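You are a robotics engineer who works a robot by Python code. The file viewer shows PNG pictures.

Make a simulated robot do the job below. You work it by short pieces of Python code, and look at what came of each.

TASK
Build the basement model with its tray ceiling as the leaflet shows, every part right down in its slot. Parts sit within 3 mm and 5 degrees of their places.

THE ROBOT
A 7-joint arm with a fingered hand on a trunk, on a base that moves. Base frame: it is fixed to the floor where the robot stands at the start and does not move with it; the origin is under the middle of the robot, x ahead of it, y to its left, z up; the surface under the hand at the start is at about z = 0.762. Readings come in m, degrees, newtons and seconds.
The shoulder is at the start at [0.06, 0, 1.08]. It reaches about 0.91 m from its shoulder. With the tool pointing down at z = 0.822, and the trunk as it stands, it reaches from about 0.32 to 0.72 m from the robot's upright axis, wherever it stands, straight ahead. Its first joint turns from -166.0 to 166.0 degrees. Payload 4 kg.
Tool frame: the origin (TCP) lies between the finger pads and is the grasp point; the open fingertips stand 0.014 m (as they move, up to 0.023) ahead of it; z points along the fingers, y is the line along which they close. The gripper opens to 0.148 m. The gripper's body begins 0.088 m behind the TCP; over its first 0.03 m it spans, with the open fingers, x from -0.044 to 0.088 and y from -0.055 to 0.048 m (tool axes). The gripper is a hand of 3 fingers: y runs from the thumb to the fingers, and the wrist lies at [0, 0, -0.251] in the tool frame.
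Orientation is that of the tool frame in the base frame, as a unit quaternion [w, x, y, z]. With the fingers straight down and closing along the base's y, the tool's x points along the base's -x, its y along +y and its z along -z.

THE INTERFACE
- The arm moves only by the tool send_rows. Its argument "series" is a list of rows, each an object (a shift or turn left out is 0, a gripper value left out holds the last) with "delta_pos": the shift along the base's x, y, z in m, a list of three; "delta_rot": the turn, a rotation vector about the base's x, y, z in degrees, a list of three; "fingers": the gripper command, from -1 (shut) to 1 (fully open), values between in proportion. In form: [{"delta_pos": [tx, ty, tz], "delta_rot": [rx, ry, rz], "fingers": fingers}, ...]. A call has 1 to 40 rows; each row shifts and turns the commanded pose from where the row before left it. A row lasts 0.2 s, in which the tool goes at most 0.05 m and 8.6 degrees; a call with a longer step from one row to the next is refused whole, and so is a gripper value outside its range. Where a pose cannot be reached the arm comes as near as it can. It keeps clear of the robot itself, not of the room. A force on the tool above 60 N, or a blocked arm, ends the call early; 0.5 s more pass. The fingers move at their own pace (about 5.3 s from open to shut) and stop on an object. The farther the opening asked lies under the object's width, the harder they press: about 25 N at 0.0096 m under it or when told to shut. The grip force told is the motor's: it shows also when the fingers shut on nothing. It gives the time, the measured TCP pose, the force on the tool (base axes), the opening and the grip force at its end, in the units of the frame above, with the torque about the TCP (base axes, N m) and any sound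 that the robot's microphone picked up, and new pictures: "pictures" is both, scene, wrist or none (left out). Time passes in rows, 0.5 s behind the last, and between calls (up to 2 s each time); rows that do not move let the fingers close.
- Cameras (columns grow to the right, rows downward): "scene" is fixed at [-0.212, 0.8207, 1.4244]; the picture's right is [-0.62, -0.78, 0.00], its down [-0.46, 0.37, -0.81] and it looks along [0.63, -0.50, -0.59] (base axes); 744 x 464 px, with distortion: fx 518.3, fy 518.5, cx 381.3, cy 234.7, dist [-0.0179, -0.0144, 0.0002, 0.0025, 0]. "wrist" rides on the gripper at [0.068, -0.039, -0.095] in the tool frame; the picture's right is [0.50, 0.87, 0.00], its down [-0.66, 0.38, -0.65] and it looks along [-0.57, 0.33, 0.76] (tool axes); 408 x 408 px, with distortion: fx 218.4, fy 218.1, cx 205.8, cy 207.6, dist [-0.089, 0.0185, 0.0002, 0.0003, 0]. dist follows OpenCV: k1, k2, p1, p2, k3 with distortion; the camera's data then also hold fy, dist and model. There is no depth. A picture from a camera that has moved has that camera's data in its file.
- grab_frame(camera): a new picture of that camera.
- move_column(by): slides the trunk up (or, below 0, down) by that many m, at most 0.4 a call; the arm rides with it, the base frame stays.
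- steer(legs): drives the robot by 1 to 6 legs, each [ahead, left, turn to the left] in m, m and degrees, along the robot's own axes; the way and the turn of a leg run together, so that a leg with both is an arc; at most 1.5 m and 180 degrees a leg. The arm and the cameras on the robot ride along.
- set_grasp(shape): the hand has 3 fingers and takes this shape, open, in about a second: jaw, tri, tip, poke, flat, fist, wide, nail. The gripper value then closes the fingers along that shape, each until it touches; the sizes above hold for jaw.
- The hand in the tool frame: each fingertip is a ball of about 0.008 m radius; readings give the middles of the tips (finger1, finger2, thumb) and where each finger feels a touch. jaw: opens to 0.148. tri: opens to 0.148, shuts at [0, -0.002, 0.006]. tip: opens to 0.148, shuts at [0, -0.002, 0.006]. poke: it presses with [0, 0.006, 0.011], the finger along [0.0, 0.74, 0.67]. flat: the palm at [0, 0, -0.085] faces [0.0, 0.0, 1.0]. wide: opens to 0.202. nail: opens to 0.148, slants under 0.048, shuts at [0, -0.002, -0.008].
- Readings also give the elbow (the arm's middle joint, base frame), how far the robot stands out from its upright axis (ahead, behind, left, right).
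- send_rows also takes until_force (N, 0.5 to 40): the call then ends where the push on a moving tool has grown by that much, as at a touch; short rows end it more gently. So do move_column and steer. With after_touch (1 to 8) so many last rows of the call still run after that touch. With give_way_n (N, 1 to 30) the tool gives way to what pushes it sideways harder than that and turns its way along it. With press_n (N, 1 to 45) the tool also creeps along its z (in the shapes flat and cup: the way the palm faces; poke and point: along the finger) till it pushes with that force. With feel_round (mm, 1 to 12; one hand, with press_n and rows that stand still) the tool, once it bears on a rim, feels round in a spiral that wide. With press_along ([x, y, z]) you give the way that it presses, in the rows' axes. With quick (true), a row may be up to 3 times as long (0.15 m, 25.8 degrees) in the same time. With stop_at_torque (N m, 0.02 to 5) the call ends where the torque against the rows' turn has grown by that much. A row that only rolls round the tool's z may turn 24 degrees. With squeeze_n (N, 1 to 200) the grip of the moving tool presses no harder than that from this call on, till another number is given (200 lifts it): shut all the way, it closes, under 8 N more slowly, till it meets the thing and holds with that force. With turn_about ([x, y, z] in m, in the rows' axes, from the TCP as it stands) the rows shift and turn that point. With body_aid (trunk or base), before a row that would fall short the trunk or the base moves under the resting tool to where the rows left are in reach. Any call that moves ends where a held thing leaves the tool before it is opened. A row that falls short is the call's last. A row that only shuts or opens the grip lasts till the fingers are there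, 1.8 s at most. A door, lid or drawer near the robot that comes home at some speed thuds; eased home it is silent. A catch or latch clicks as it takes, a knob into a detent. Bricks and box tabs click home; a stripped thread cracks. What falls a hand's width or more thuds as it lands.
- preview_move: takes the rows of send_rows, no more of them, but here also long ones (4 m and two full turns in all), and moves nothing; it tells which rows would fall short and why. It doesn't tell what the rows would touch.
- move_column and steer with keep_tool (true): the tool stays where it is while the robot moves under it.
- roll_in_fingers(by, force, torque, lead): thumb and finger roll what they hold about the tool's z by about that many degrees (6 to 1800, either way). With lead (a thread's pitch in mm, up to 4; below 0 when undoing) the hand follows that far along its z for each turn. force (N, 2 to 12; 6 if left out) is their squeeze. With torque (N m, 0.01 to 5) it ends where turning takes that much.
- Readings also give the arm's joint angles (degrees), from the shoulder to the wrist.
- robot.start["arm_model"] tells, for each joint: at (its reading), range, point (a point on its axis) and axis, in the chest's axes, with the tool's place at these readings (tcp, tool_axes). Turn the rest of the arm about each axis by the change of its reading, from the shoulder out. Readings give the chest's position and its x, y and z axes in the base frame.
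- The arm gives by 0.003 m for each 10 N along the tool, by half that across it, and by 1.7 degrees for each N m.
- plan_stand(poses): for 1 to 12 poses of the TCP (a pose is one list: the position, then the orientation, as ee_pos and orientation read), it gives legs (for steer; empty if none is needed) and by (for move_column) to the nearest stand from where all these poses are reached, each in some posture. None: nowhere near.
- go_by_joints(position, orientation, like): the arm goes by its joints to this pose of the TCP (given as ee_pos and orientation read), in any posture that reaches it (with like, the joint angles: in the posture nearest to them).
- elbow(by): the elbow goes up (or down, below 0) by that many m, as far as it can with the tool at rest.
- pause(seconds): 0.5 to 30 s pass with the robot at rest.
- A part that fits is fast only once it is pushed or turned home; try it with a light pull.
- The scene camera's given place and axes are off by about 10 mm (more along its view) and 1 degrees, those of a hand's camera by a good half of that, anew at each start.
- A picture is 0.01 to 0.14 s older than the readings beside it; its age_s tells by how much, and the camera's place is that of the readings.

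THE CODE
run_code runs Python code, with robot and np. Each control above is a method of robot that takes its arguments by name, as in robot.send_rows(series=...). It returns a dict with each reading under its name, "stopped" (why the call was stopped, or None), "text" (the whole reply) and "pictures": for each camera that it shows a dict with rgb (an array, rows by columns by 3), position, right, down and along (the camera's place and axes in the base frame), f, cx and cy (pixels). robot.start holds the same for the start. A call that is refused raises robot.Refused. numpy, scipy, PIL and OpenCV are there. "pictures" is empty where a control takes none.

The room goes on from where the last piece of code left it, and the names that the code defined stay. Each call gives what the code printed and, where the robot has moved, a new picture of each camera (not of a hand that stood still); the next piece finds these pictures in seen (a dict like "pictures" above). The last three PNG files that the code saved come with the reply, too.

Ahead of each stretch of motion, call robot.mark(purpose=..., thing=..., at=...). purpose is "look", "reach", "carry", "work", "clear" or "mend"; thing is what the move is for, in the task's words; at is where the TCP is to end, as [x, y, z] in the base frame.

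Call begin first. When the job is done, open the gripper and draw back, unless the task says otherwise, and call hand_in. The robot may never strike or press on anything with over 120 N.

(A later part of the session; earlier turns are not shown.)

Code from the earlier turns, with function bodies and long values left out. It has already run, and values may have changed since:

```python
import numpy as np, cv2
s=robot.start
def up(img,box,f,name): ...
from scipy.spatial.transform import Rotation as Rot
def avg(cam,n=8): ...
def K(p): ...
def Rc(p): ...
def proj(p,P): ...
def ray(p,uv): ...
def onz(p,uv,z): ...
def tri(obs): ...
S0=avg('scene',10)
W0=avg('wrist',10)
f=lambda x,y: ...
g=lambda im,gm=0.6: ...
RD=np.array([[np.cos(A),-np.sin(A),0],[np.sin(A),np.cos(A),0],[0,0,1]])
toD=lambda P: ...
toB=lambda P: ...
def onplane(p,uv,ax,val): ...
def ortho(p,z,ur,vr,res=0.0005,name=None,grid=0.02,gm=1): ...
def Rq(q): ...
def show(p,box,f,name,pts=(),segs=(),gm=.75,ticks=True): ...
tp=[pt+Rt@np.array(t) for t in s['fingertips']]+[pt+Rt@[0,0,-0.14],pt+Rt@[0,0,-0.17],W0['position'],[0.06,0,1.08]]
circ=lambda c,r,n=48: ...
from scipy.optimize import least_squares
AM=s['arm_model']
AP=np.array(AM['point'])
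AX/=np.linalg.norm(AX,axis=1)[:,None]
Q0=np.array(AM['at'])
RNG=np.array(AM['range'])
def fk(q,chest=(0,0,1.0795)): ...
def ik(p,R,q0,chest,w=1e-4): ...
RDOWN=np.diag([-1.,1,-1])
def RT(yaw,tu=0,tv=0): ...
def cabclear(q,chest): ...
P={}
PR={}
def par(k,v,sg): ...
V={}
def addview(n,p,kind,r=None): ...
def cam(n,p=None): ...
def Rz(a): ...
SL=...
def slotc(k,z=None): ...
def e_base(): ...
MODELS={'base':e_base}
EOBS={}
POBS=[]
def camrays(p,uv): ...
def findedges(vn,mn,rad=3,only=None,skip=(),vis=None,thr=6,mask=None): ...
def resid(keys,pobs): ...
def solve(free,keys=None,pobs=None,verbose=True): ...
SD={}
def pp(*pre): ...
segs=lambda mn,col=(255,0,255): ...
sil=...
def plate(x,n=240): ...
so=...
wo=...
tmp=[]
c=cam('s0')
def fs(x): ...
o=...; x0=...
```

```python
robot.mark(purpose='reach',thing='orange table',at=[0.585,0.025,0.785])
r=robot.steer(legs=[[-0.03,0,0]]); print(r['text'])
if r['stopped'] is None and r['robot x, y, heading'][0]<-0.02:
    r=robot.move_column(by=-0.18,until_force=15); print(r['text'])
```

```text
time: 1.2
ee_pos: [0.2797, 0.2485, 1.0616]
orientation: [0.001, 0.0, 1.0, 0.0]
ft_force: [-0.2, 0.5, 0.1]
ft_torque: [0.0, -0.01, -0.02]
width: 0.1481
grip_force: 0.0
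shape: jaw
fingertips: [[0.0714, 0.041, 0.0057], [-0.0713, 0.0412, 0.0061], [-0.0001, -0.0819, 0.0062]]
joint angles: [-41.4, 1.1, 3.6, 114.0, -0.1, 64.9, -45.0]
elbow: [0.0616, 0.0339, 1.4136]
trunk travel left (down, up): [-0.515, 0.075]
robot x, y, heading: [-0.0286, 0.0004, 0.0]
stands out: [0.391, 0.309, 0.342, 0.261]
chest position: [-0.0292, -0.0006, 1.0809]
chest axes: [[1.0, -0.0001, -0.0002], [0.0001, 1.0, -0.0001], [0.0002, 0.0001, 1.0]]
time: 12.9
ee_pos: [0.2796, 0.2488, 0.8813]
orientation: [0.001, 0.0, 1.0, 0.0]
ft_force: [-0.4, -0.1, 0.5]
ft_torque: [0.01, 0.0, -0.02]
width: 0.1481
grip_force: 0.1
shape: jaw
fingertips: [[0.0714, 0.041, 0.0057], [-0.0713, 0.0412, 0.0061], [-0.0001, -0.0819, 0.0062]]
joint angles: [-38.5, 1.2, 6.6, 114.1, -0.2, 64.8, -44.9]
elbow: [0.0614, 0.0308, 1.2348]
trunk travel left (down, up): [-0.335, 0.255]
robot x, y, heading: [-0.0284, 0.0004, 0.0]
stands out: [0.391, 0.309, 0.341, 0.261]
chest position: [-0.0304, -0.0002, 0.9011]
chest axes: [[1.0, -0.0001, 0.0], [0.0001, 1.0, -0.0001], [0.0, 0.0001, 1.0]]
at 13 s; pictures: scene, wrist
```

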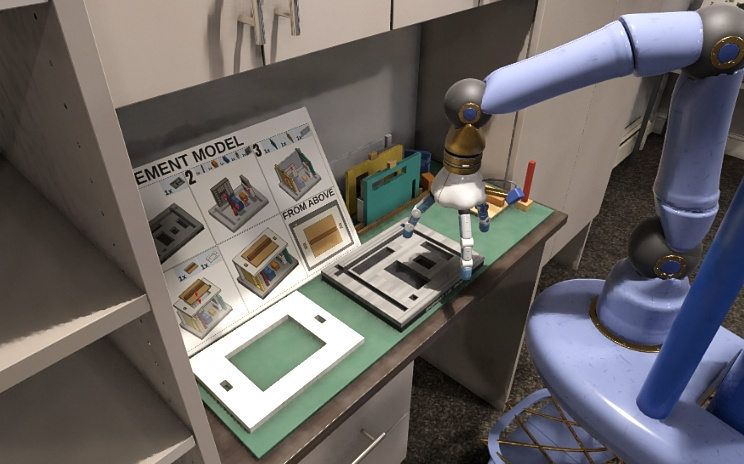

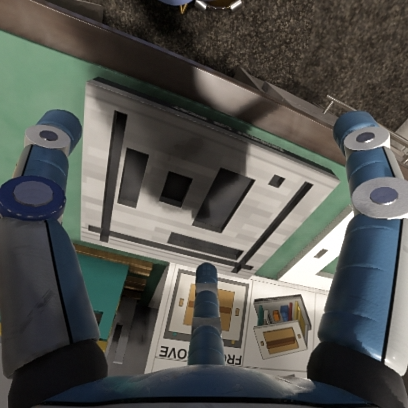

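```python
def fmask(p,r):
    R=Rq(r['orientation']); t=p['position']-R@[0.068,-0.039,-0.095]; m=np.zeros((408,408),np.uint8)
    for tip in r['fingertips']:
        tip=np.array(tip); rr=np.hypot(*tip[:2]); d=np.r_[tip[:2]/rr,0]
        b=d*.035+[0,0,-.092]
        for a in np.linspace(0,1,25):
            X=t+R@(b+(tip-b)*a+d*0.012*np.sin(np.pi*a)); cc=(X-p['position'])@Rc(p).T
            if cc[2]<.005 or np.hypot(*cc[:2])>2*cc[2]: continue
            uv=proj(p,X)[0]; cv2.circle(m,(int(uv[0]),int(uv[1])),int(218*(.016-.006*a)/cc[2]+2),1,-1)
    m[360:]=1
    return m
LAST=r
def snap(n,scene=False):
    p=avg('wrist',4); addview(n,p,'W',LAST); V[n]['mask']=fmask(p,LAST)
    if scene: addview('s'+n[1:],avg('scene',4),'S',LAST)
snap('w1',True)
for rad in (3,1.5,1.2):
    findedges('w1','base',rad); solve(['S','W','base','w0','w1'])
pp('S','W','base.u','base.v','base.a','base.z','base.out','w1')
_,_,pts,_=fk(r['joint angles'],r['chest position'])
Rt=Rq(r['orientation']); tp1=[np.array(r['ee_pos'])+Rt@np.array(t) for t in r['fingertips']]
show(cam('s1'),(380,0,744,300),4,'a.png',list(pts)+tp1)
show(cam('w1'),(0,0,408,408),3,'b.png',(),segs('base'))
c=cam('s0'); f10=lambda x,y:np.array([320+x/10-.45,120+y/10-.45]); f7=lambda x,y:np.array([407-(220+x/7-.43),407-(120+y/7-.43)])
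for nm,a,b in [('teal TL front',(470,610),(305,452)),('yel TL front',(280,520),(338,322)),('teal tab TL front',(700,435),(602,487)),('yel tab TL',(512,352),(620,345)),('rail L',(385,1128),(108,690)),('tv TL back',(408,595),(375,432))]:
    X,e=tri([(c,f10(*a)),(cam('w0'),f7(*b))]); print(nm,toD(X),e)
print('table bottom',onplane(c,[f10(1090,712),f10(1170,690)],2,.762))
for z in (.787,.792): print('table top',onplane(c,[f10(1012,540),f10(1090,525),f10(1175,598),f10(1090,615)],2,z))
print(np.linalg.norm(pts-c['position'],axis=1),(pts-c['position'])@c['along'])
```

```text
n 714 median px 0.15777179755871792
n 703 median px 0.12553257218018096
n 701 median px 0.11330284802524952
S.rx 3.1±2.9; S.tx 2.3±4.8; W.rx 1.4±2.1; W.tx -3.8±3.1; S.ry 15.3±5.3; S.ty -1.9±2.5; W.ry -2.8±4.6; W.ty -1.3±1.4; S.rz -11.2±3.9; S.tz 8.4±4.8; W.rz -5.4±4.7; W.tz 0.4±1.8; base.u 402.3±2.1; base.v 225.9±2.8; base.a 10.7±6.2; base.z 788.2±2.0; base.out.u 0.0±0.0; base.out.v 0.0±0.0; base.out.du 202.0±0.8; base.out.dv 253.1±0.9; w1.tx -0.1±0.4; w1.rx -2.2±1.3; w1.ty -0.0±0.5; w1.ry -1.0±1.2; w1.tz 1.3±0.4; w1.rz -0.9±1.2
teal TL front [0.559  0.1704 0.885 ] [0.03, 0.04]
yel TL front [0.6134 0.172  0.8849] [0.21, 0.23]
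teal tab TL front [0.5579 0.1022 0.9005] [0.21, 0.28]
yel tab TL [0.6142 0.1014 0.8994] [0.21, 0.26]
rail L [0.5496 0.2055 0.7763] [0.03, 0.03]
tv TL back [0.5932 0.154  0.8677] [0.17, 0.19]
table bottom [[ 0.565  -0.054   0.762 ]
 [ 0.5575 -0.0763  0.762 ]]
table top [[ 0.6063 -0.0715  0.787 ]
 [ 0.5973 -0.0913  0.787 ]
 [ 0.5593 -0.0774  0.787 ]
 [ 0.5689 -0.0561  0.787 ]]
table top [[ 0.6008 -0.0643  0.792 ]
 [ 0.5919 -0.084   0.792 ]
 [ 0.5542 -0.0702  0.792 ]
 [ 0.5637 -0.0491  0.792 ]]
[1.0879 0.9946 0.945  0.8488 0.8103 0.7995 0.8275] [0.968  0.8731 0.8143 0.6802 0.6948 0.7646 0.8057]
at 13 s; pictures: a.png, b.png
```

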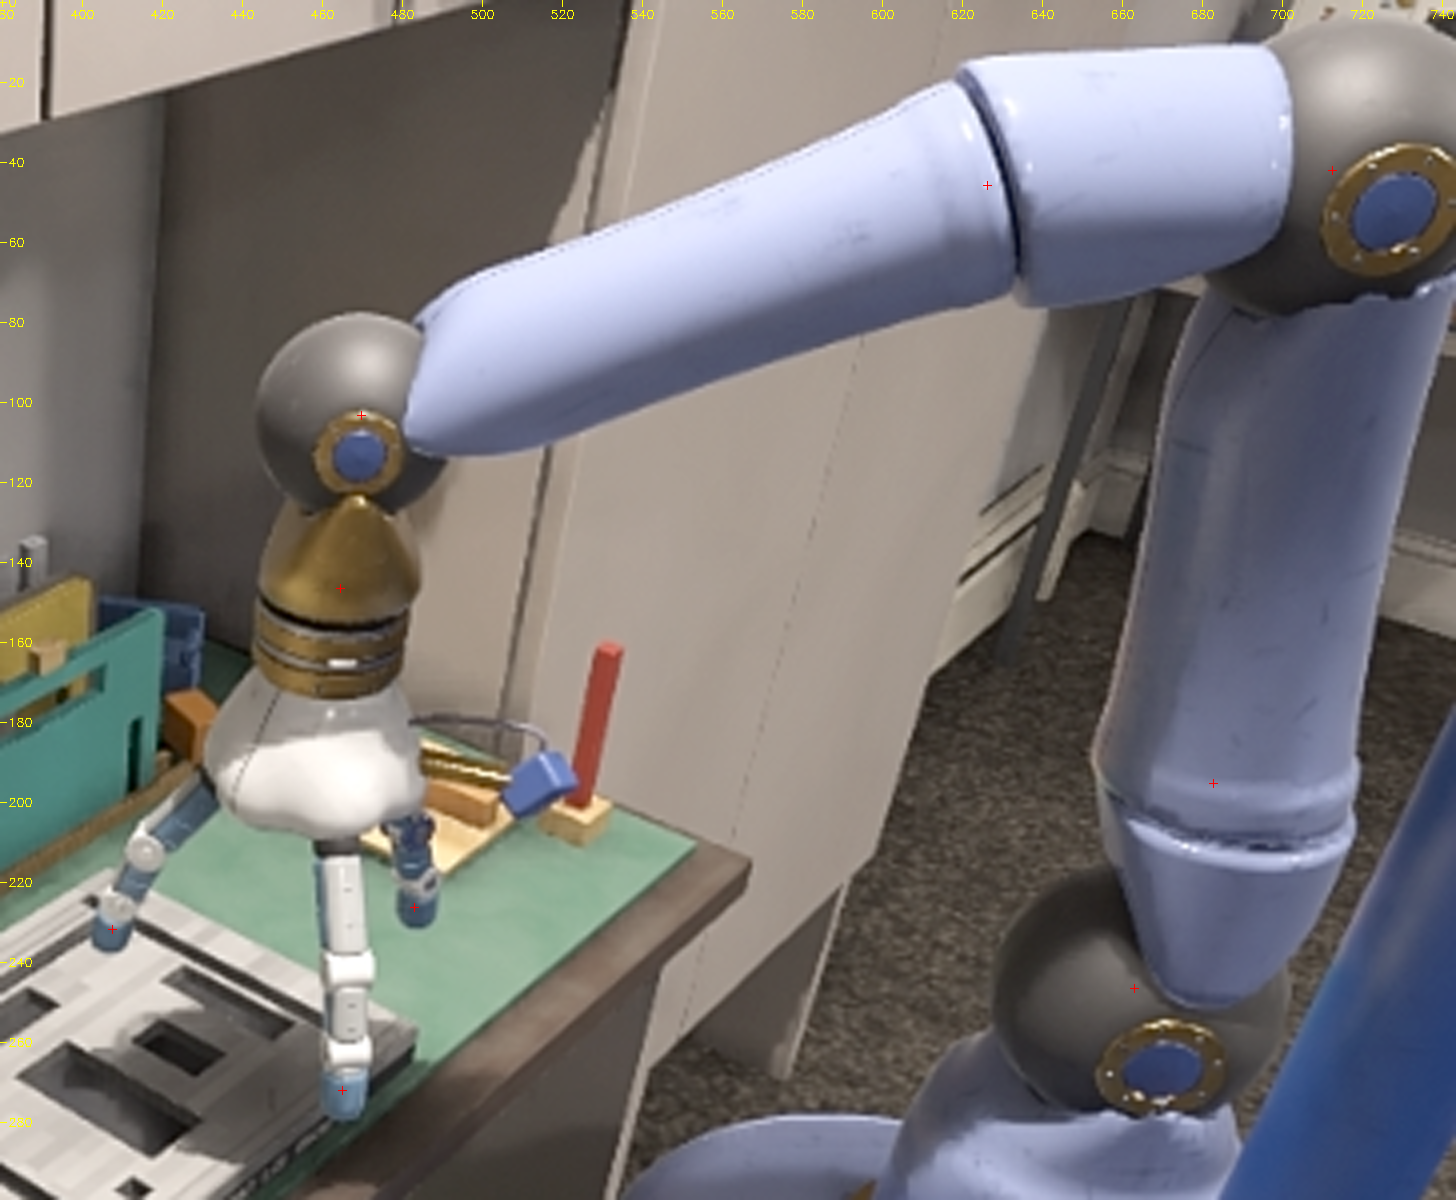

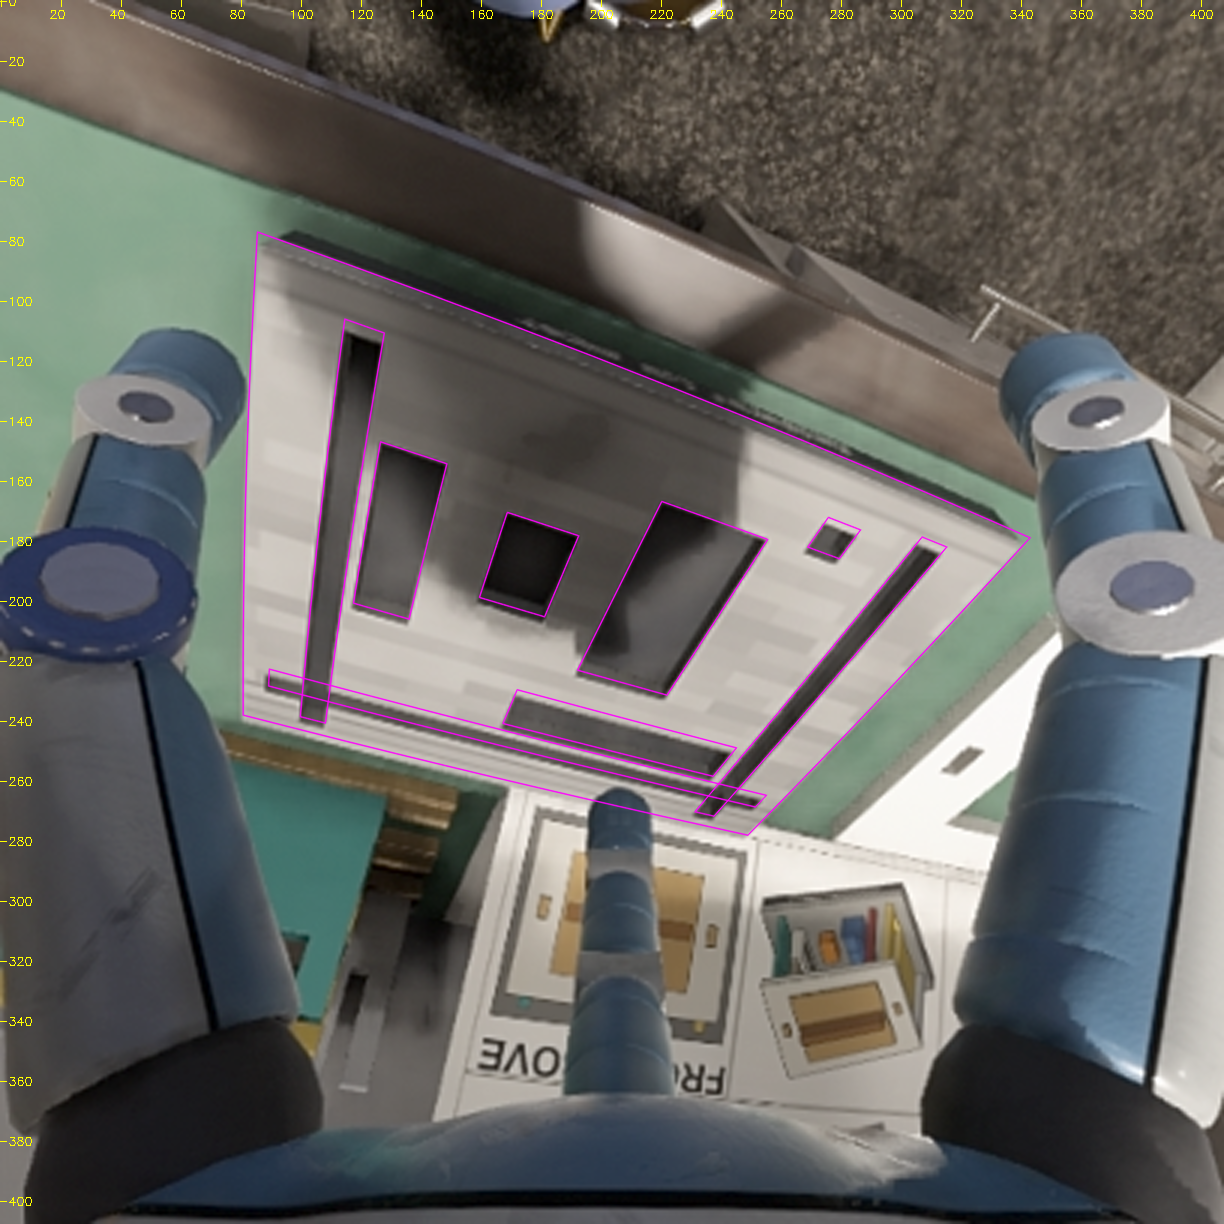

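```python
tmp1=[('w1',(lambda e=e:e_base()[e][0]),np.array(uv)/3-1/3,0.5) for e,uv in [('R.near',(345,332)),('R.left',(383,344)),('L.near',(919,543)),('L.left',(941,552)),('post.near',(825,524)),('post.left',(854,535)),('post.far',(835,564)),('sofa.near',(661,505)),('sofa.far',(667,697)),('tv.near',(381,446)),('tv.far',(408,622)),('fire.near',(516,695)),('fire.left',(733,752)),('out.near',(256,246)),('out.left',(1018,546)),('out.right',(243,716)),('out.far',(749,836))]]
del EOBS['w1','base']
solve(['S','W','base','w0','w1'],None,POBS+tmp1)
for rad in (1.5,1.2,1.2):
    for v in ('s0','w0','w1'): findedges(v,'base',rad)
    solve(['S','W','base','w0','w1'])
pp('S','W','base','w1')
show(cam('w1'),(70,60,350,290),5,'b.png',(),segs('base'))
c=cam('s0')
print('table bottom',onplane(c,[f10(1090,712),f10(1170,690)],2,.762))
for z in (.787,.792): print('table top',onplane(c,[f10(1012,540),f10(1090,525),f10(1175,598),f10(1090,615)],2,z))
print(onplane(c,[(400.5,332)],0,e_base()['out.left'][0][0]),e_base()['out.left'][0])
```

```text
n 489 median px 0.07353361653811348
n 720 median px 0.06757851243127891
n 720 median px 0.06809146257486431
n 721 median px 0.06831427834930658
S.rx 2.9±2.8; S.tx 3.6±4.8; W.rx 1.5±2.0; W.tx -3.3±3.1; S.ry 13.1±5.2; S.ty -2.5±2.5; W.ry -3.5±4.5; W.ty -2.0±1.4; S.rz -8.4±3.8; S.tz 7.6±4.8; W.rz -4.3±4.7; W.tz 0.6±1.8; base.u 403.9±2.1; base.v 226.0±2.8; base.a 10.0±6.1; base.z 787.7±2.0; base.out.u 0.0±0.0; base.out.v 0.0±0.0; base.out.du 202.4±0.8; base.out.dv 252.9±0.9; base.L.u 2.4±0.3; base.L.v 95.9±0.4; base.L.du 178.1±0.9; base.L.dv 10.8±0.2; base.R.u 2.4±0.3; base.R.v -96.1±0.4; base.R.du 178.2±0.8; base.R.dv 10.9±0.2; base.B.u 70.8±0.3; base.B.v -0.3±0.3; base.B.du 10.9±0.3; base.B.dv 233.8±1.0; base.fire.u 49.4±0.3; base.fire.v 34.2±0.3; base.fire.du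 23.3±0.3; base.fire.dv 102.1±0.6; base.sofa.u -25.5±0.2; base.sofa.v 22.2±0.2; base.sofa.du 86.0±0.4; base.sofa.dv 39.2±0.2; base.table.u -25.4±0.2; base.table.v -30.5±0.2; base.table.du 41.3±0.4; base.table.dv 25.0±0.3; base.tv.u -20.5±0.3; base.tv.v -75.9±0.3; base.tv.du 71.7±0.4; base.tv.dv 21.0±0.2; base.post.u -75.0±0.4; base.post.v 62.7±0.4; base.post.du 13.0±0.4; base.post.dv 12.9±0.4; w1.tx 0.1±0.4; w1.rx 0.5±1.3; w1.ty -0.4±0.5; w1.ry 0.2±1.2; w1.tz 0.8±0.4; w1.rz -0.2±1.2
table bottom [[ 0.5657 -0.0532  0.762 ]
 [ 0.5582 -0.0754  0.762 ]]
table top [[ 0.6071 -0.0707  0.787 ]
 [ 0.598  -0.0905  0.787 ]
 [ 0.5599 -0.0765  0.787 ]
 [ 0.5696 -0.0553  0.787 ]]
table top [[ 0.6016 -0.0636  0.792 ]
 [ 0.5925 -0.0832  0.792 ]
 [ 0.5548 -0.0693  0.792 ]
 [ 0.5644 -0.0483  0.792 ]]
[[0.3014 0.3512 0.7656]] [0.3014 0.3514 0.7877]
at 13 s; pictures: b.png
```

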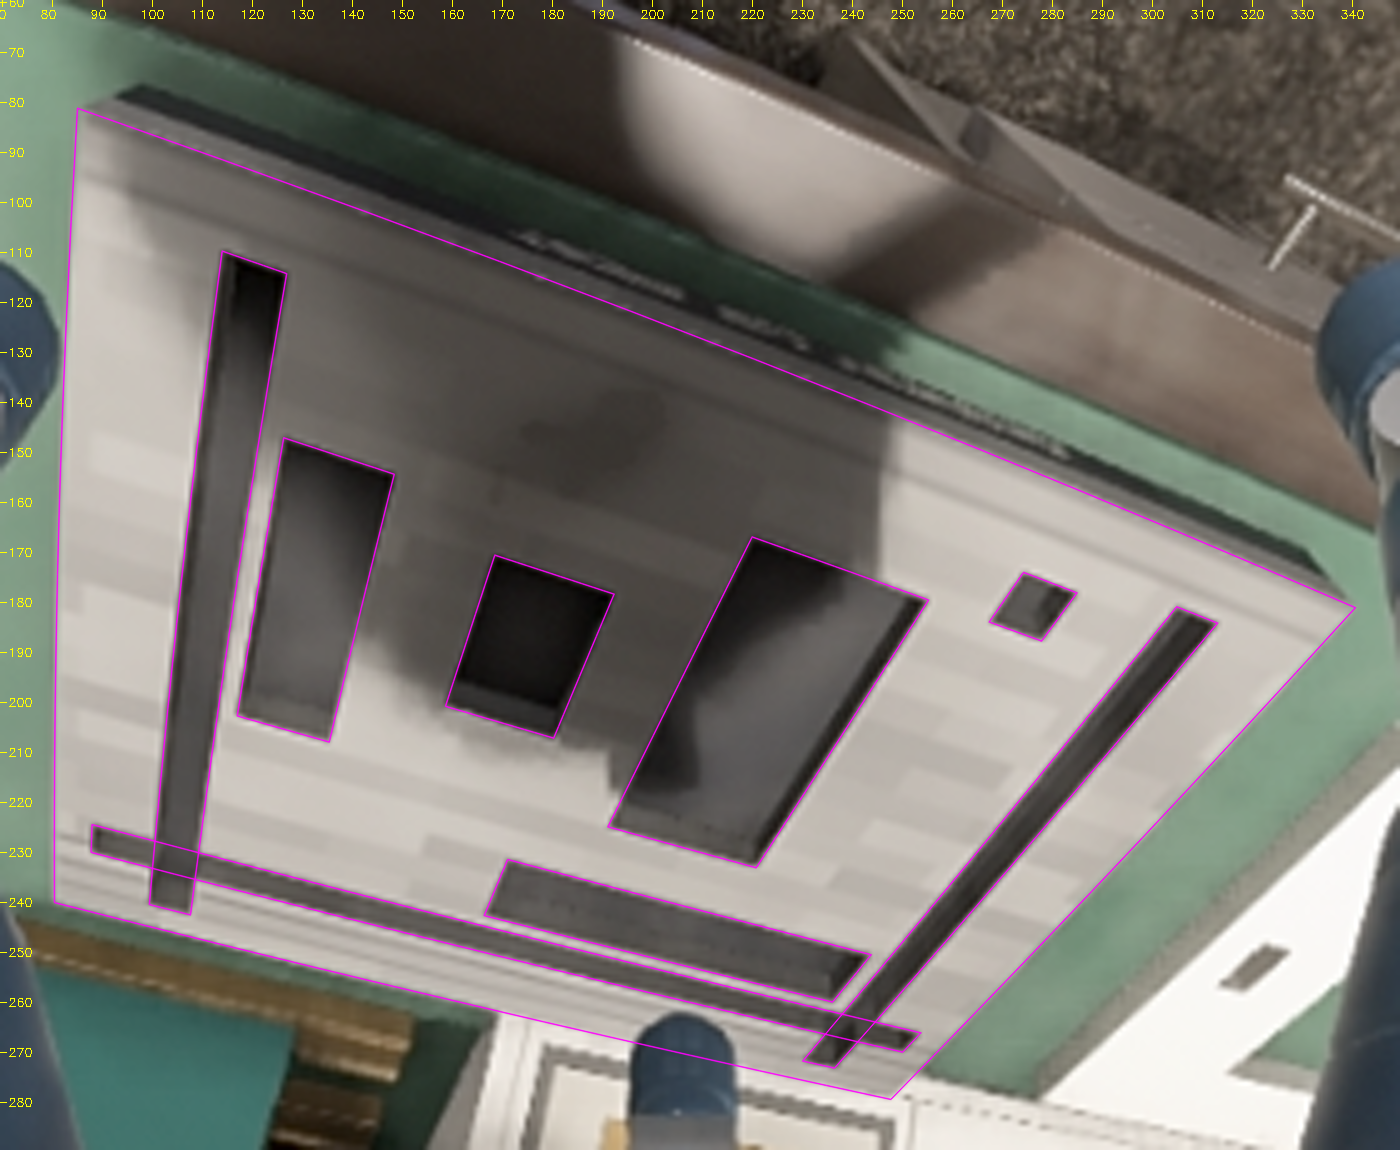

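```python
from scipy.spatial.transform import Slerp
from scipy.ndimage import gaussian_filter1d
for k in list(P):
    if k.startswith('base.') and PR[k][1]>1e-5: PR[k]=(P[k],0.05)
def cabclear(q,chest):
    _,_,pts,_=fk(q,chest); pts=toD(pts); m=9
    for a,b,r0,r1 in ((pts[1],pts[3],.06,.055),(pts[3],pts[4],.055,.05),(pts[4],pts[5],.045,.042)):
        X=np.linspace(a,b,20); du=0.415-X[:,0]; dz=1.226-X[:,2]
        d=np.where((du>0)&(dz>0),np.hypot(du,dz),np.maximum(du,dz))-np.linspace(r0,r1,20); m=min(m,d.min())
        du=0.38-X[:,0]; dz=1.245-X[:,2]
        d=np.where((du>0)&(dz>0),np.hypot(du,dz),np.maximum(du,dz))-np.linspace(r0,r1,20); m=min(m,d.min())
    return m
def pose(r=None):
    r=r or LAST
    return toD(r['ee_pos']),RD.T@Rq(r['orientation'])
W2F=lambda w:float(np.clip(2*w/0.148-1,-1,1))
def plan(wps,v=0.03,w=7.5,blend=0.015,start=None):
    "wps: (pos, R or None, opening or None) in the desk frame -> rows, poses"
    p0,R0=start or pose(); ps=[p0]; Rs=[R0]; ws=[GRIP]
    for wp in wps:
        wp=tuple(wp)+(None,None)
        ps.append(np.array(wp[0],float)); Rs.append(Rs[-1] if wp[1] is None else wp[1]); ws.append(ws[-1] if wp[2] is None else wp[2])
    Rr=Rot.from_matrix(Rs); d=[max(np.linalg.norm(ps[i+1]-ps[i])/v,np.degrees((Rr[i+1]*Rr[i].inv()).magnitude())/w,abs(ws[i+1]-ws[i])/0.008,1e-3) for i in range(len(wps))]
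    t=np.r_[0,np.cumsum(d)]; T=t[-1]; ts=np.linspace(0,T,600)
    qs=Slerp(t,Rr)(np.clip(ts,0,T)).as_quat()
    for i in range(1,len(qs)):
        if qs[i]@qs[i-1]<0: qs[i]*=-1
    Y=np.c_[np.array([np.interp(ts,t,np.array(ps)[:,k]) for k in range(3)]).T,qs]
    if len(wps)>1 and blend:
        Z=np.r_[2*Y[0]-Y[:0:-1],Y,2*Y[-1]-Y[-2::-1]]; Y=gaussian_filter1d(Z,min(120,blend/v/T*600),axis=0)[599:1199]
    n=int(np.ceil(T))+2; prof=np.ones(n); prof[0]=prof[-1]=.4
    if n>4: prof[1]=prof[-2]=.8
    sj=np.cumsum(prof)/prof.sum()*T
    Yj=np.array([np.interp(sj,ts,Y[:,k]) for k in range(7)]).T; wj=np.interp(sj,t,ws)
    rows=[]; poses=[]; pp_,Rp=p0,R0
    for y,wd in zip(Yj,wj):
        R=Rot.from_quat(y[3:]).as_matrix()
        row={'delta_pos':toB(y[:3]-pp_).tolist(),'delta_rot':np.degrees(toB(Rot.from_matrix(R@Rp.T).as_rotvec())).tolist()}
        if max(ws)-min(ws)>1e-9: row['fingers']=W2F(wd)
        rows.append(row); poses.append((y[:3],R,wd)); pp_,Rp=y[:3],R
    return rows,poses
def armcheck(poses,step=2,q=None,chest=None):
    q=np.array(LAST['joint angles'] if q is None else q); ch=np.array(LAST['chest position'] if chest is None else chest); cl=[];es=[]
    for p,R,_ in poses[step-1::step]+poses[-1:]:
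        q,e=ik(toB(p),RD@R,q,ch); cl.append(cabclear(q,ch)); es.append(e)
    print('rows',len(poses),'cabinet clearance mm',np.int32(np.array(cl)*1000),'ik err %.1f'%(max(es)*1000),'q',np.round(q))
    return min(cl)
def rep(r):
    p,R=pose(r); yaw=np.degrees(np.arctan2(-R[0,1],R[1,1]))
    print('t',r['time'],'stop:',r['stopped'],'| pos',np.round(p*1000,1),'yaw %.1f'%yaw,'zaxis',R[:,2],'F',np.round(toD(r['ft_force']),1),'T',np.round(toD(r['ft_torque']),2),'w',r['width'],'grip',r['grip_force'])
    print('   tips',np.round(np.array(r['fingertips'])*1000,1).tolist(),'q',r['joint angles'],'chest z',r['chest position'][2],'cab %.0f'%(1000*cabclear(r['joint angles'],r['chest position'])))
    ex=[l for l in r['text'].split('\n') if l.split(':')[0] not in ('time','ee_pos','orientation','ft_force','ft_torque','width','grip_force','shape','fingertips','joint angles','elbow','trunk travel left (down, up)','robot x, y, heading','stands out','chest position','chest axes')]
    if ex: print('   ',ex)
def send(rows,**kw):
    global LAST,GRIP
    for i in range(0,len(rows),40):
        LAST=robot.send_rows(series=rows[i:i+40],**kw); rep(LAST)
        fs_=[x['fingers'] for x in rows[i:i+40] if 'fingers' in x]
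        if fs_: GRIP=(fs_[-1]+1)*0.074
        if LAST['stopped']: break
    return LAST
def go(wps,v=0.03,w=7.5,blend=0.015,mincl=0.008,**kw):
    rows,poses=plan(wps,v,w,blend); cl=armcheck(poses)
    t=robot.preview_move(series=rows[:40])['text']
    assert t.startswith('every row is in reach'),t
    assert cl>mincl,'cabinet'
    return send(rows,**kw)
GRIP=0.148
robot.mark(purpose='reach',thing='orange table',at=toB([0.585,-0.07,0.795]).tolist())
go([((0.45,0.0,0.905),RT(25),0.11)])
snap('w2',True)
for rad in (3,1.5,1.2):
    findedges('w2','base',rad); solve(['S','W','base','w0','w1','w2'])
pp('S','W','base.u','base.v','base.a','base.z','base.out','w2')
show(cam('w2'),(0,0,408,408),3,'b.png',(),segs('base'));
```

```text
rows 11 cabinet clearance mm [78 60 42 27 15 12] ik err 0.0 q [  -9.   11.   -0.   97.   -0.   71. -114.]
t 15.6 stop: None | pos [449.   -1.4 905.5] yaw 25.2 zaxis [-0.0023  0.0017 -1.    ] F [-0.2  0.2  0.3] T [ 0.    0.   -0.02] w 0.112 grip 0.0
   tips [[53.5, 31.8, 6.2], [-53.9, 32.1, 5.2], [-0.1, -61.1, 6.5]] q [-15.6, 11.4, -8.2, 97.3, 1.7, 71.6, -116.2] chest z 0.9011 cab 13
    ["joints allow a turn about the tool's z of: [340.0, -60.0]"]
n 862 median px 0.06794598194665
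n 859 median px 0.06905487858223425
n 857 median px 0.0689024242363957
S.rx 3.3±2.8; S.tx 4.5±4.1; W.rx 1.8±1.4; W.tx -0.1±2.4; S.ry 13.0±4.0; S.ty -2.9±2.4; W.ry -1.6±3.3; W.ty -0.3±1.3; S.rz -9.3±3.0; S.tz 11.5±3.6; W.rz -4.6±3.6; W.tz -1.3±1.5; base.u 400.8±1.1; base.v 228.9±1.6; base.a 11.3±4.6; base.z 792.5±1.7; base.out.u 0.0±0.0; base.out.v 0.0±0.0; base.out.du 200.3±0.6; base.out.dv 250.5±0.8; w2.tx 0.0±0.5; w2.rx -0.8±1.2; w2.ty 0.2±0.5; w2.ry 0.3±1.3; w2.tz -0.3±0.4; w2.rz 0.2±1.2
at 16 s; pictures: scene, wrist, b.png
```

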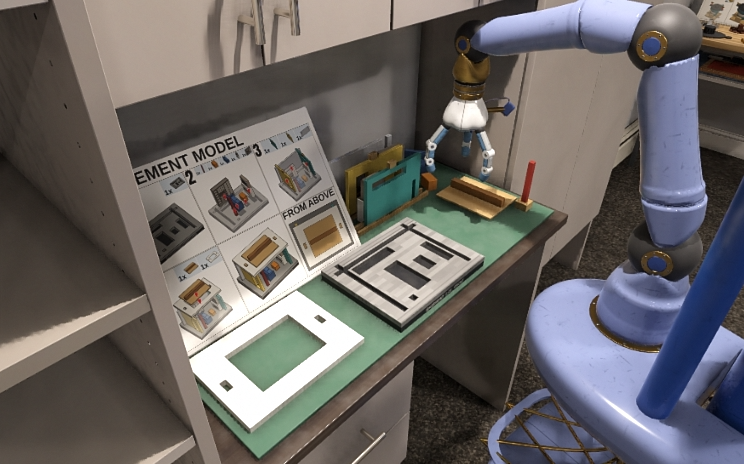

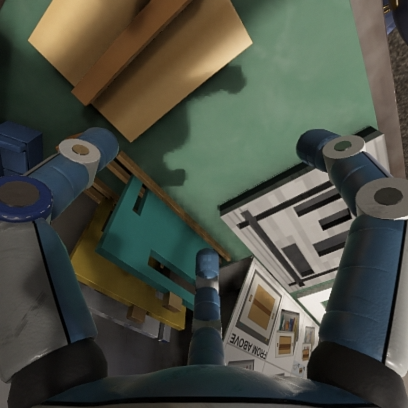

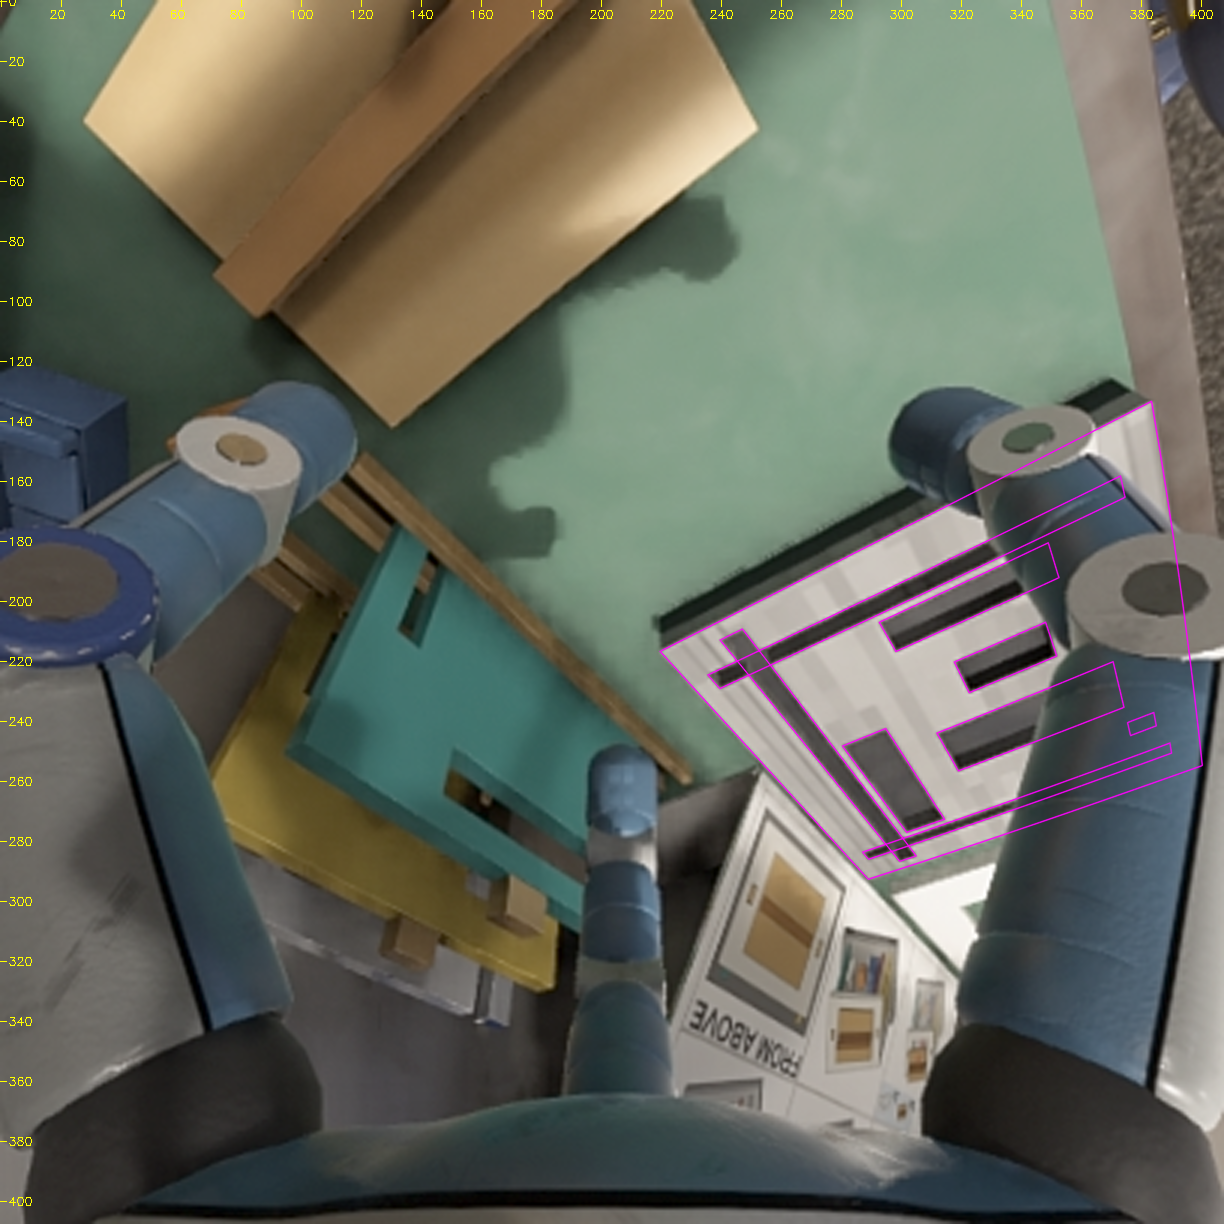

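```python
c=cam('s0'); f3=lambda x,y:np.array([x/3-1/3,y/3-1/3])
for nm,ob in [('teal TL front',[('s0',f10(470,610)),('w0',f7(305,452))]),('teal TR front',[('s0',f10(1008,325)),('w2',f3(300,733))]),('yel TL front',[('s0',f10(280,520)),('w0',f7(338,322)),('w2',f3(556,984))]),('gray TL',[('w0',f7(268,182)),('w2',f3(510,1022))]),('rail L',[('s0',f10(385,1128)),('w0',f7(108,690)),('w2',f3(690,782))]),('base bottom FR',[('w2',f3(657,620)),('w2',f3(657,620))]),('tray FL',[('s0',np.array([320+583/5-.4,110+421/5-.4])),('w2',f3(392,428))]),('tray NL',[('s0',np.array([320+852/5-.4,110+540/5-.4])),('w2',f3(759,128))])]:
    if nm.startswith('base'): print(nm,onplane(cam('w2'),f3(657,620),1,e_base()['out.right'][0][1]),e_base()['out.right'][0]); continue
    X,e=tri([(cam(a),b) for a,b in ob]); print(nm,toD(X),e)
zm=0.770
print('table bottom',onplane(c,[f10(1090,712),f10(1170,690)],2,zm))
print('table top',onplane(c,[f10(1012,540),f10(1090,525),f10(1175,598),f10(1090,615)],2,zm+.028))
print('sofa bottom',onplane(cam('w2'),[f3(127,401),f3(25,365)],2,zm))
for z in (.81,.82,.83): print('sofa top',onplane(c,[f10(850,292),f10(1110,322),f10(1100,335)],2,z))
print('gray TR',onplane(c,[f10(718,150)],0,.665),'yel TR',onplane(c,[f10(828,252)],0,.61),'fire',onplane(c,[f10(845,240)],0,.63),onplane(c,[f10(795,222)],0,.65))
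print('cab',onplane(c,[(116,108),(263,65),(392,30),(539,-10)],0,0.42),onplane(c,[(505,189),(450,166.5),(552,208)],2,zm),onplane(c,[(415,150),(419,60)],1,-0.175))
print('far edge',onplane(cam('w0'),[f7(112,342),f7(165,358),f7(220,375)],2,zm-.003),onplane(cam('w1'),[f3(440,918),f3(470,928)],2,zm-.003))
show(cam('s2'),(400,0,560,220),6,'a.png',gm=.55);
```

```text
teal TL front [0.5557 0.1737 0.8888] [0.02, 0.02]
teal TR front [ 0.5578 -0.0018  0.8878] [0.69, 1.96]
yel TL front [0.6087 0.1757 0.8887] [0.54, 0.23, 0.98]
gray TL [0.6642 0.2071 0.8877] [0.65, 0.94]
rail L [0.5469 0.2087 0.7811] [0.12, 0.13, 0.32]
base bottom FR [[0.5026 0.1048 0.7715]] [0.5023 0.1048 0.7925]
tray FL [ 0.5274 -0.032   0.7803] [0.3, 0.67]
tray NL [ 0.3787 -0.0366  0.7799] [0.01, 0.04]
table bottom [[ 0.5585 -0.0437  0.77  ]
 [ 0.5511 -0.0656  0.77  ]]
table top [[ 0.5956 -0.0562  0.798 ]
 [ 0.5867 -0.0756  0.798 ]
 [ 0.5494 -0.0619  0.798 ]
 [ 0.5589 -0.0411  0.798 ]]
sofa bottom [[ 0.6083 -0.0985  0.77  ]
 [ 0.6274 -0.1302  0.77  ]]
sofa top [[ 0.6969 -0.1113  0.81  ]
 [ 0.6379 -0.1458  0.81  ]
 [ 0.6351 -0.1382  0.81  ]]
sofa top [[ 0.684  -0.0958  0.82  ]
 [ 0.6259 -0.1298  0.82  ]
 [ 0.6232 -0.1223  0.82  ]]
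sofa top [[ 0.6711 -0.0804  0.83  ]
 [ 0.614  -0.1138  0.83  ]
 [ 0.6113 -0.1065  0.83  ]]
gray TR [[ 0.665  -0.0217  0.8902]] yel TR [[0.61   0.0012 0.8904]] fire [[ 0.63   -0.0285  0.8764]] [[ 0.65   -0.0334  0.8725]]
cab [[ 0.42    0.6587  1.2237]
 [ 0.42    0.4837  1.2255]
 [ 0.42    0.2598  1.2251]
 [ 0.42   -0.1572  1.2262]] [[ 0.4299 -0.1823  0.77  ]
 [ 0.596  -0.1795  0.77  ]
 [ 0.3048 -0.1855  0.77  ]] [[ 0.7129 -0.175   0.7781]
 [ 0.7171 -0.175   1.0222]]
far edge [[0.7167 0.2552 0.767 ]
 [0.7157 0.2338 0.767 ]
 [0.7145 0.2119 0.767 ]] [[0.7147 0.2325 0.767 ]
 [0.7218 0.2563 0.767 ]]
at 16 s; pictures: a.png
```

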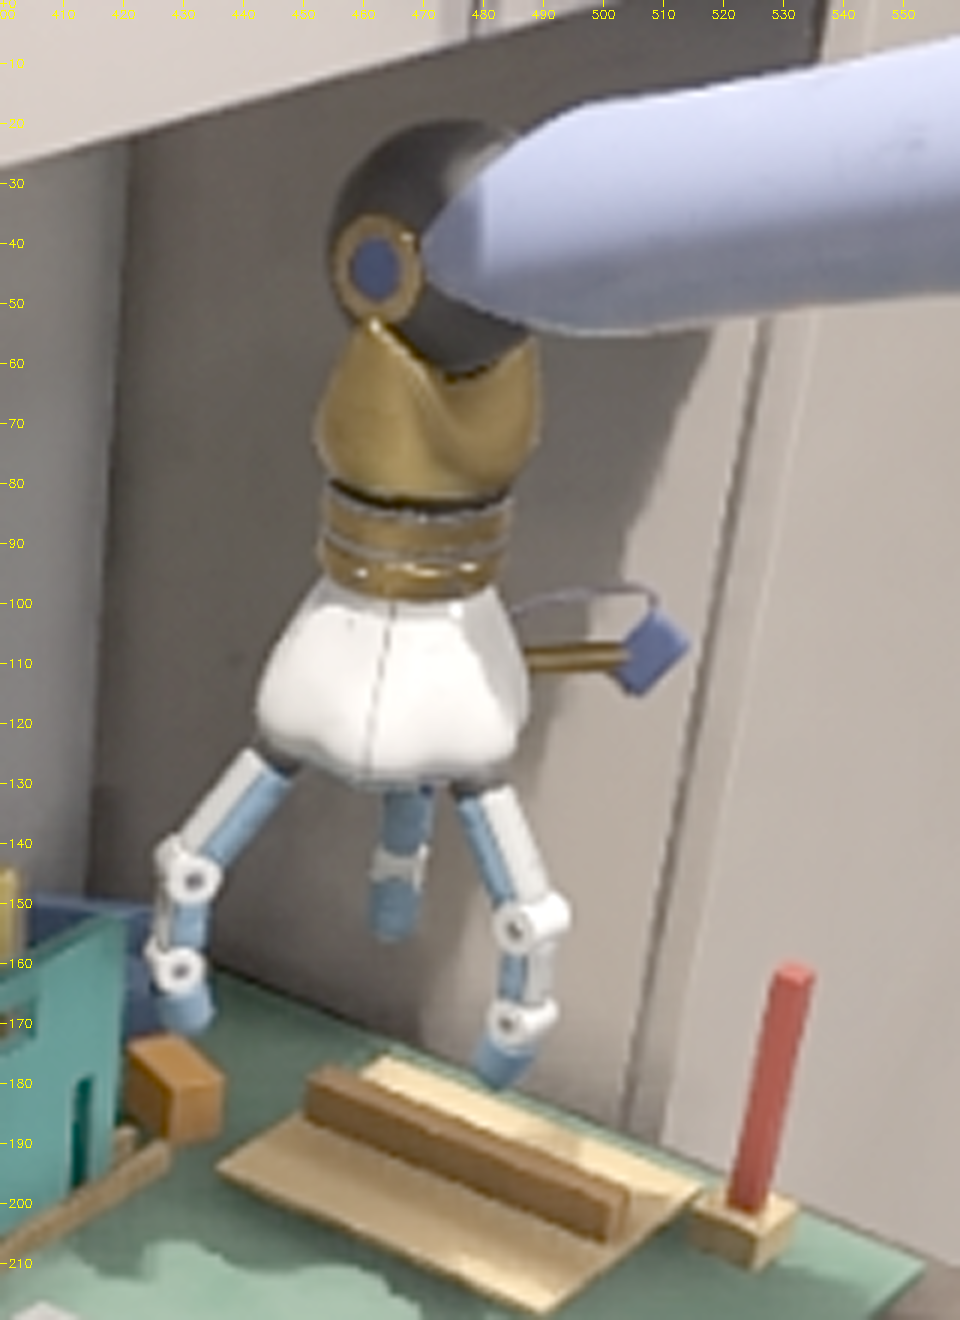

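```python
def toolcam(vn):
    c=cam(vn); r=V[vn]['r']; R=Rq(r['orientation']); t=np.array(r['ee_pos']); q=dict(c)
    q['position']=R.T@(c['position']-t)
    for k in ('right','down','along'): q[k]=R.T@c[k]
    return q
def joint(vn,uv,f_,off):
    c=toolcam(vn); tip=np.array(V[vn]['r']['fingertips'][f_]); d=np.r_[tip[:2]/np.hypot(*tip[:2]),0]; n=np.cross(d,[0,0,1]); n*=np.sign(n@c['position'])
    dr=ray(c,uv)[0]; t=(off-n@c['position'])/(n@dr); X=c['position']+t*dr
    return np.array([X@d,X[2]])
print(toolcam('w2')['position'])
for vn,l in (('w1',[((1152,587),0),((1096,410),0),((99,580),2),((146,406),2)]),('w2',[((1165,588),0),((1028,437),0),((52,583),2),((240,449),2)])):
    for off in (.009,.011): print(vn,off,[joint(vn,f3(*uv),f_,off) for uv,f_ in l])
# leaflet plane
for nm,ob in [('top right',[('s0',f(928,85)),('w0',np.array([407-775/3+.33,407-210/3+.33]))]),('grid 2,1',[('s0',f(800,620)),('w0',np.array([407-498/3+.33,407-441/3+.33]))]),('plan TR',[('s0',f(1085,550)),('w0',np.array([407-686/3+.33,407-528/3+.33])),('w1',f3(490,1016))]),('plan BL',[('s0',f(945,905)),('w0',np.array([407-485/3+.33,407-612/3+.33])),('w1',f3(749,850))]),('plan BR',[('s0',f(1172,770)),('w0',np.array([407-646/3+.33,407-663/3+.33])),('w1',f3(536,805))])]:
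    X,e=tri([(cam(a),np.array(b)) for a,b in ob]); print(nm,toD(X),e)
```

```text
[ 0.066  -0.0389 -0.0952]
w1 0.009 [array([ 0.0664, -0.0466]), array([ 0.0775, -0.0156]), array([ 0.0656, -0.0454]), array([ 0.0773, -0.0147])]
w1 0.011 [array([ 0.0655, -0.0483]), array([ 0.0762, -0.0184]), array([ 0.0647, -0.0471]), array([ 0.076 , -0.0175])]
w2 0.009 [array([ 0.0655, -0.0467]), array([ 0.067 , -0.0143]), array([ 0.068 , -0.0488]), array([ 0.0641, -0.017 ])]
w2 0.011 [array([ 0.0645, -0.0484]), array([ 0.066 , -0.0171]), array([ 0.067 , -0.0505]), array([ 0.0632, -0.0197])]
top right [0.6625 0.2336 1.0341] [0.21, 0.26]
grid 2,1 [0.5791 0.3774 0.8944] [0.51, 0.47]
plan TR [0.5702 0.2446 0.8709] [1.16, 2.19, 2.63]
plan BL [0.5176 0.369  0.7876] [0.47, 0.13, 0.68]
plan BR [0.521  0.246  0.7854] [0.27, 0.53, 0.68]
at 16 s; pictures: none, as the robot has not moved
```

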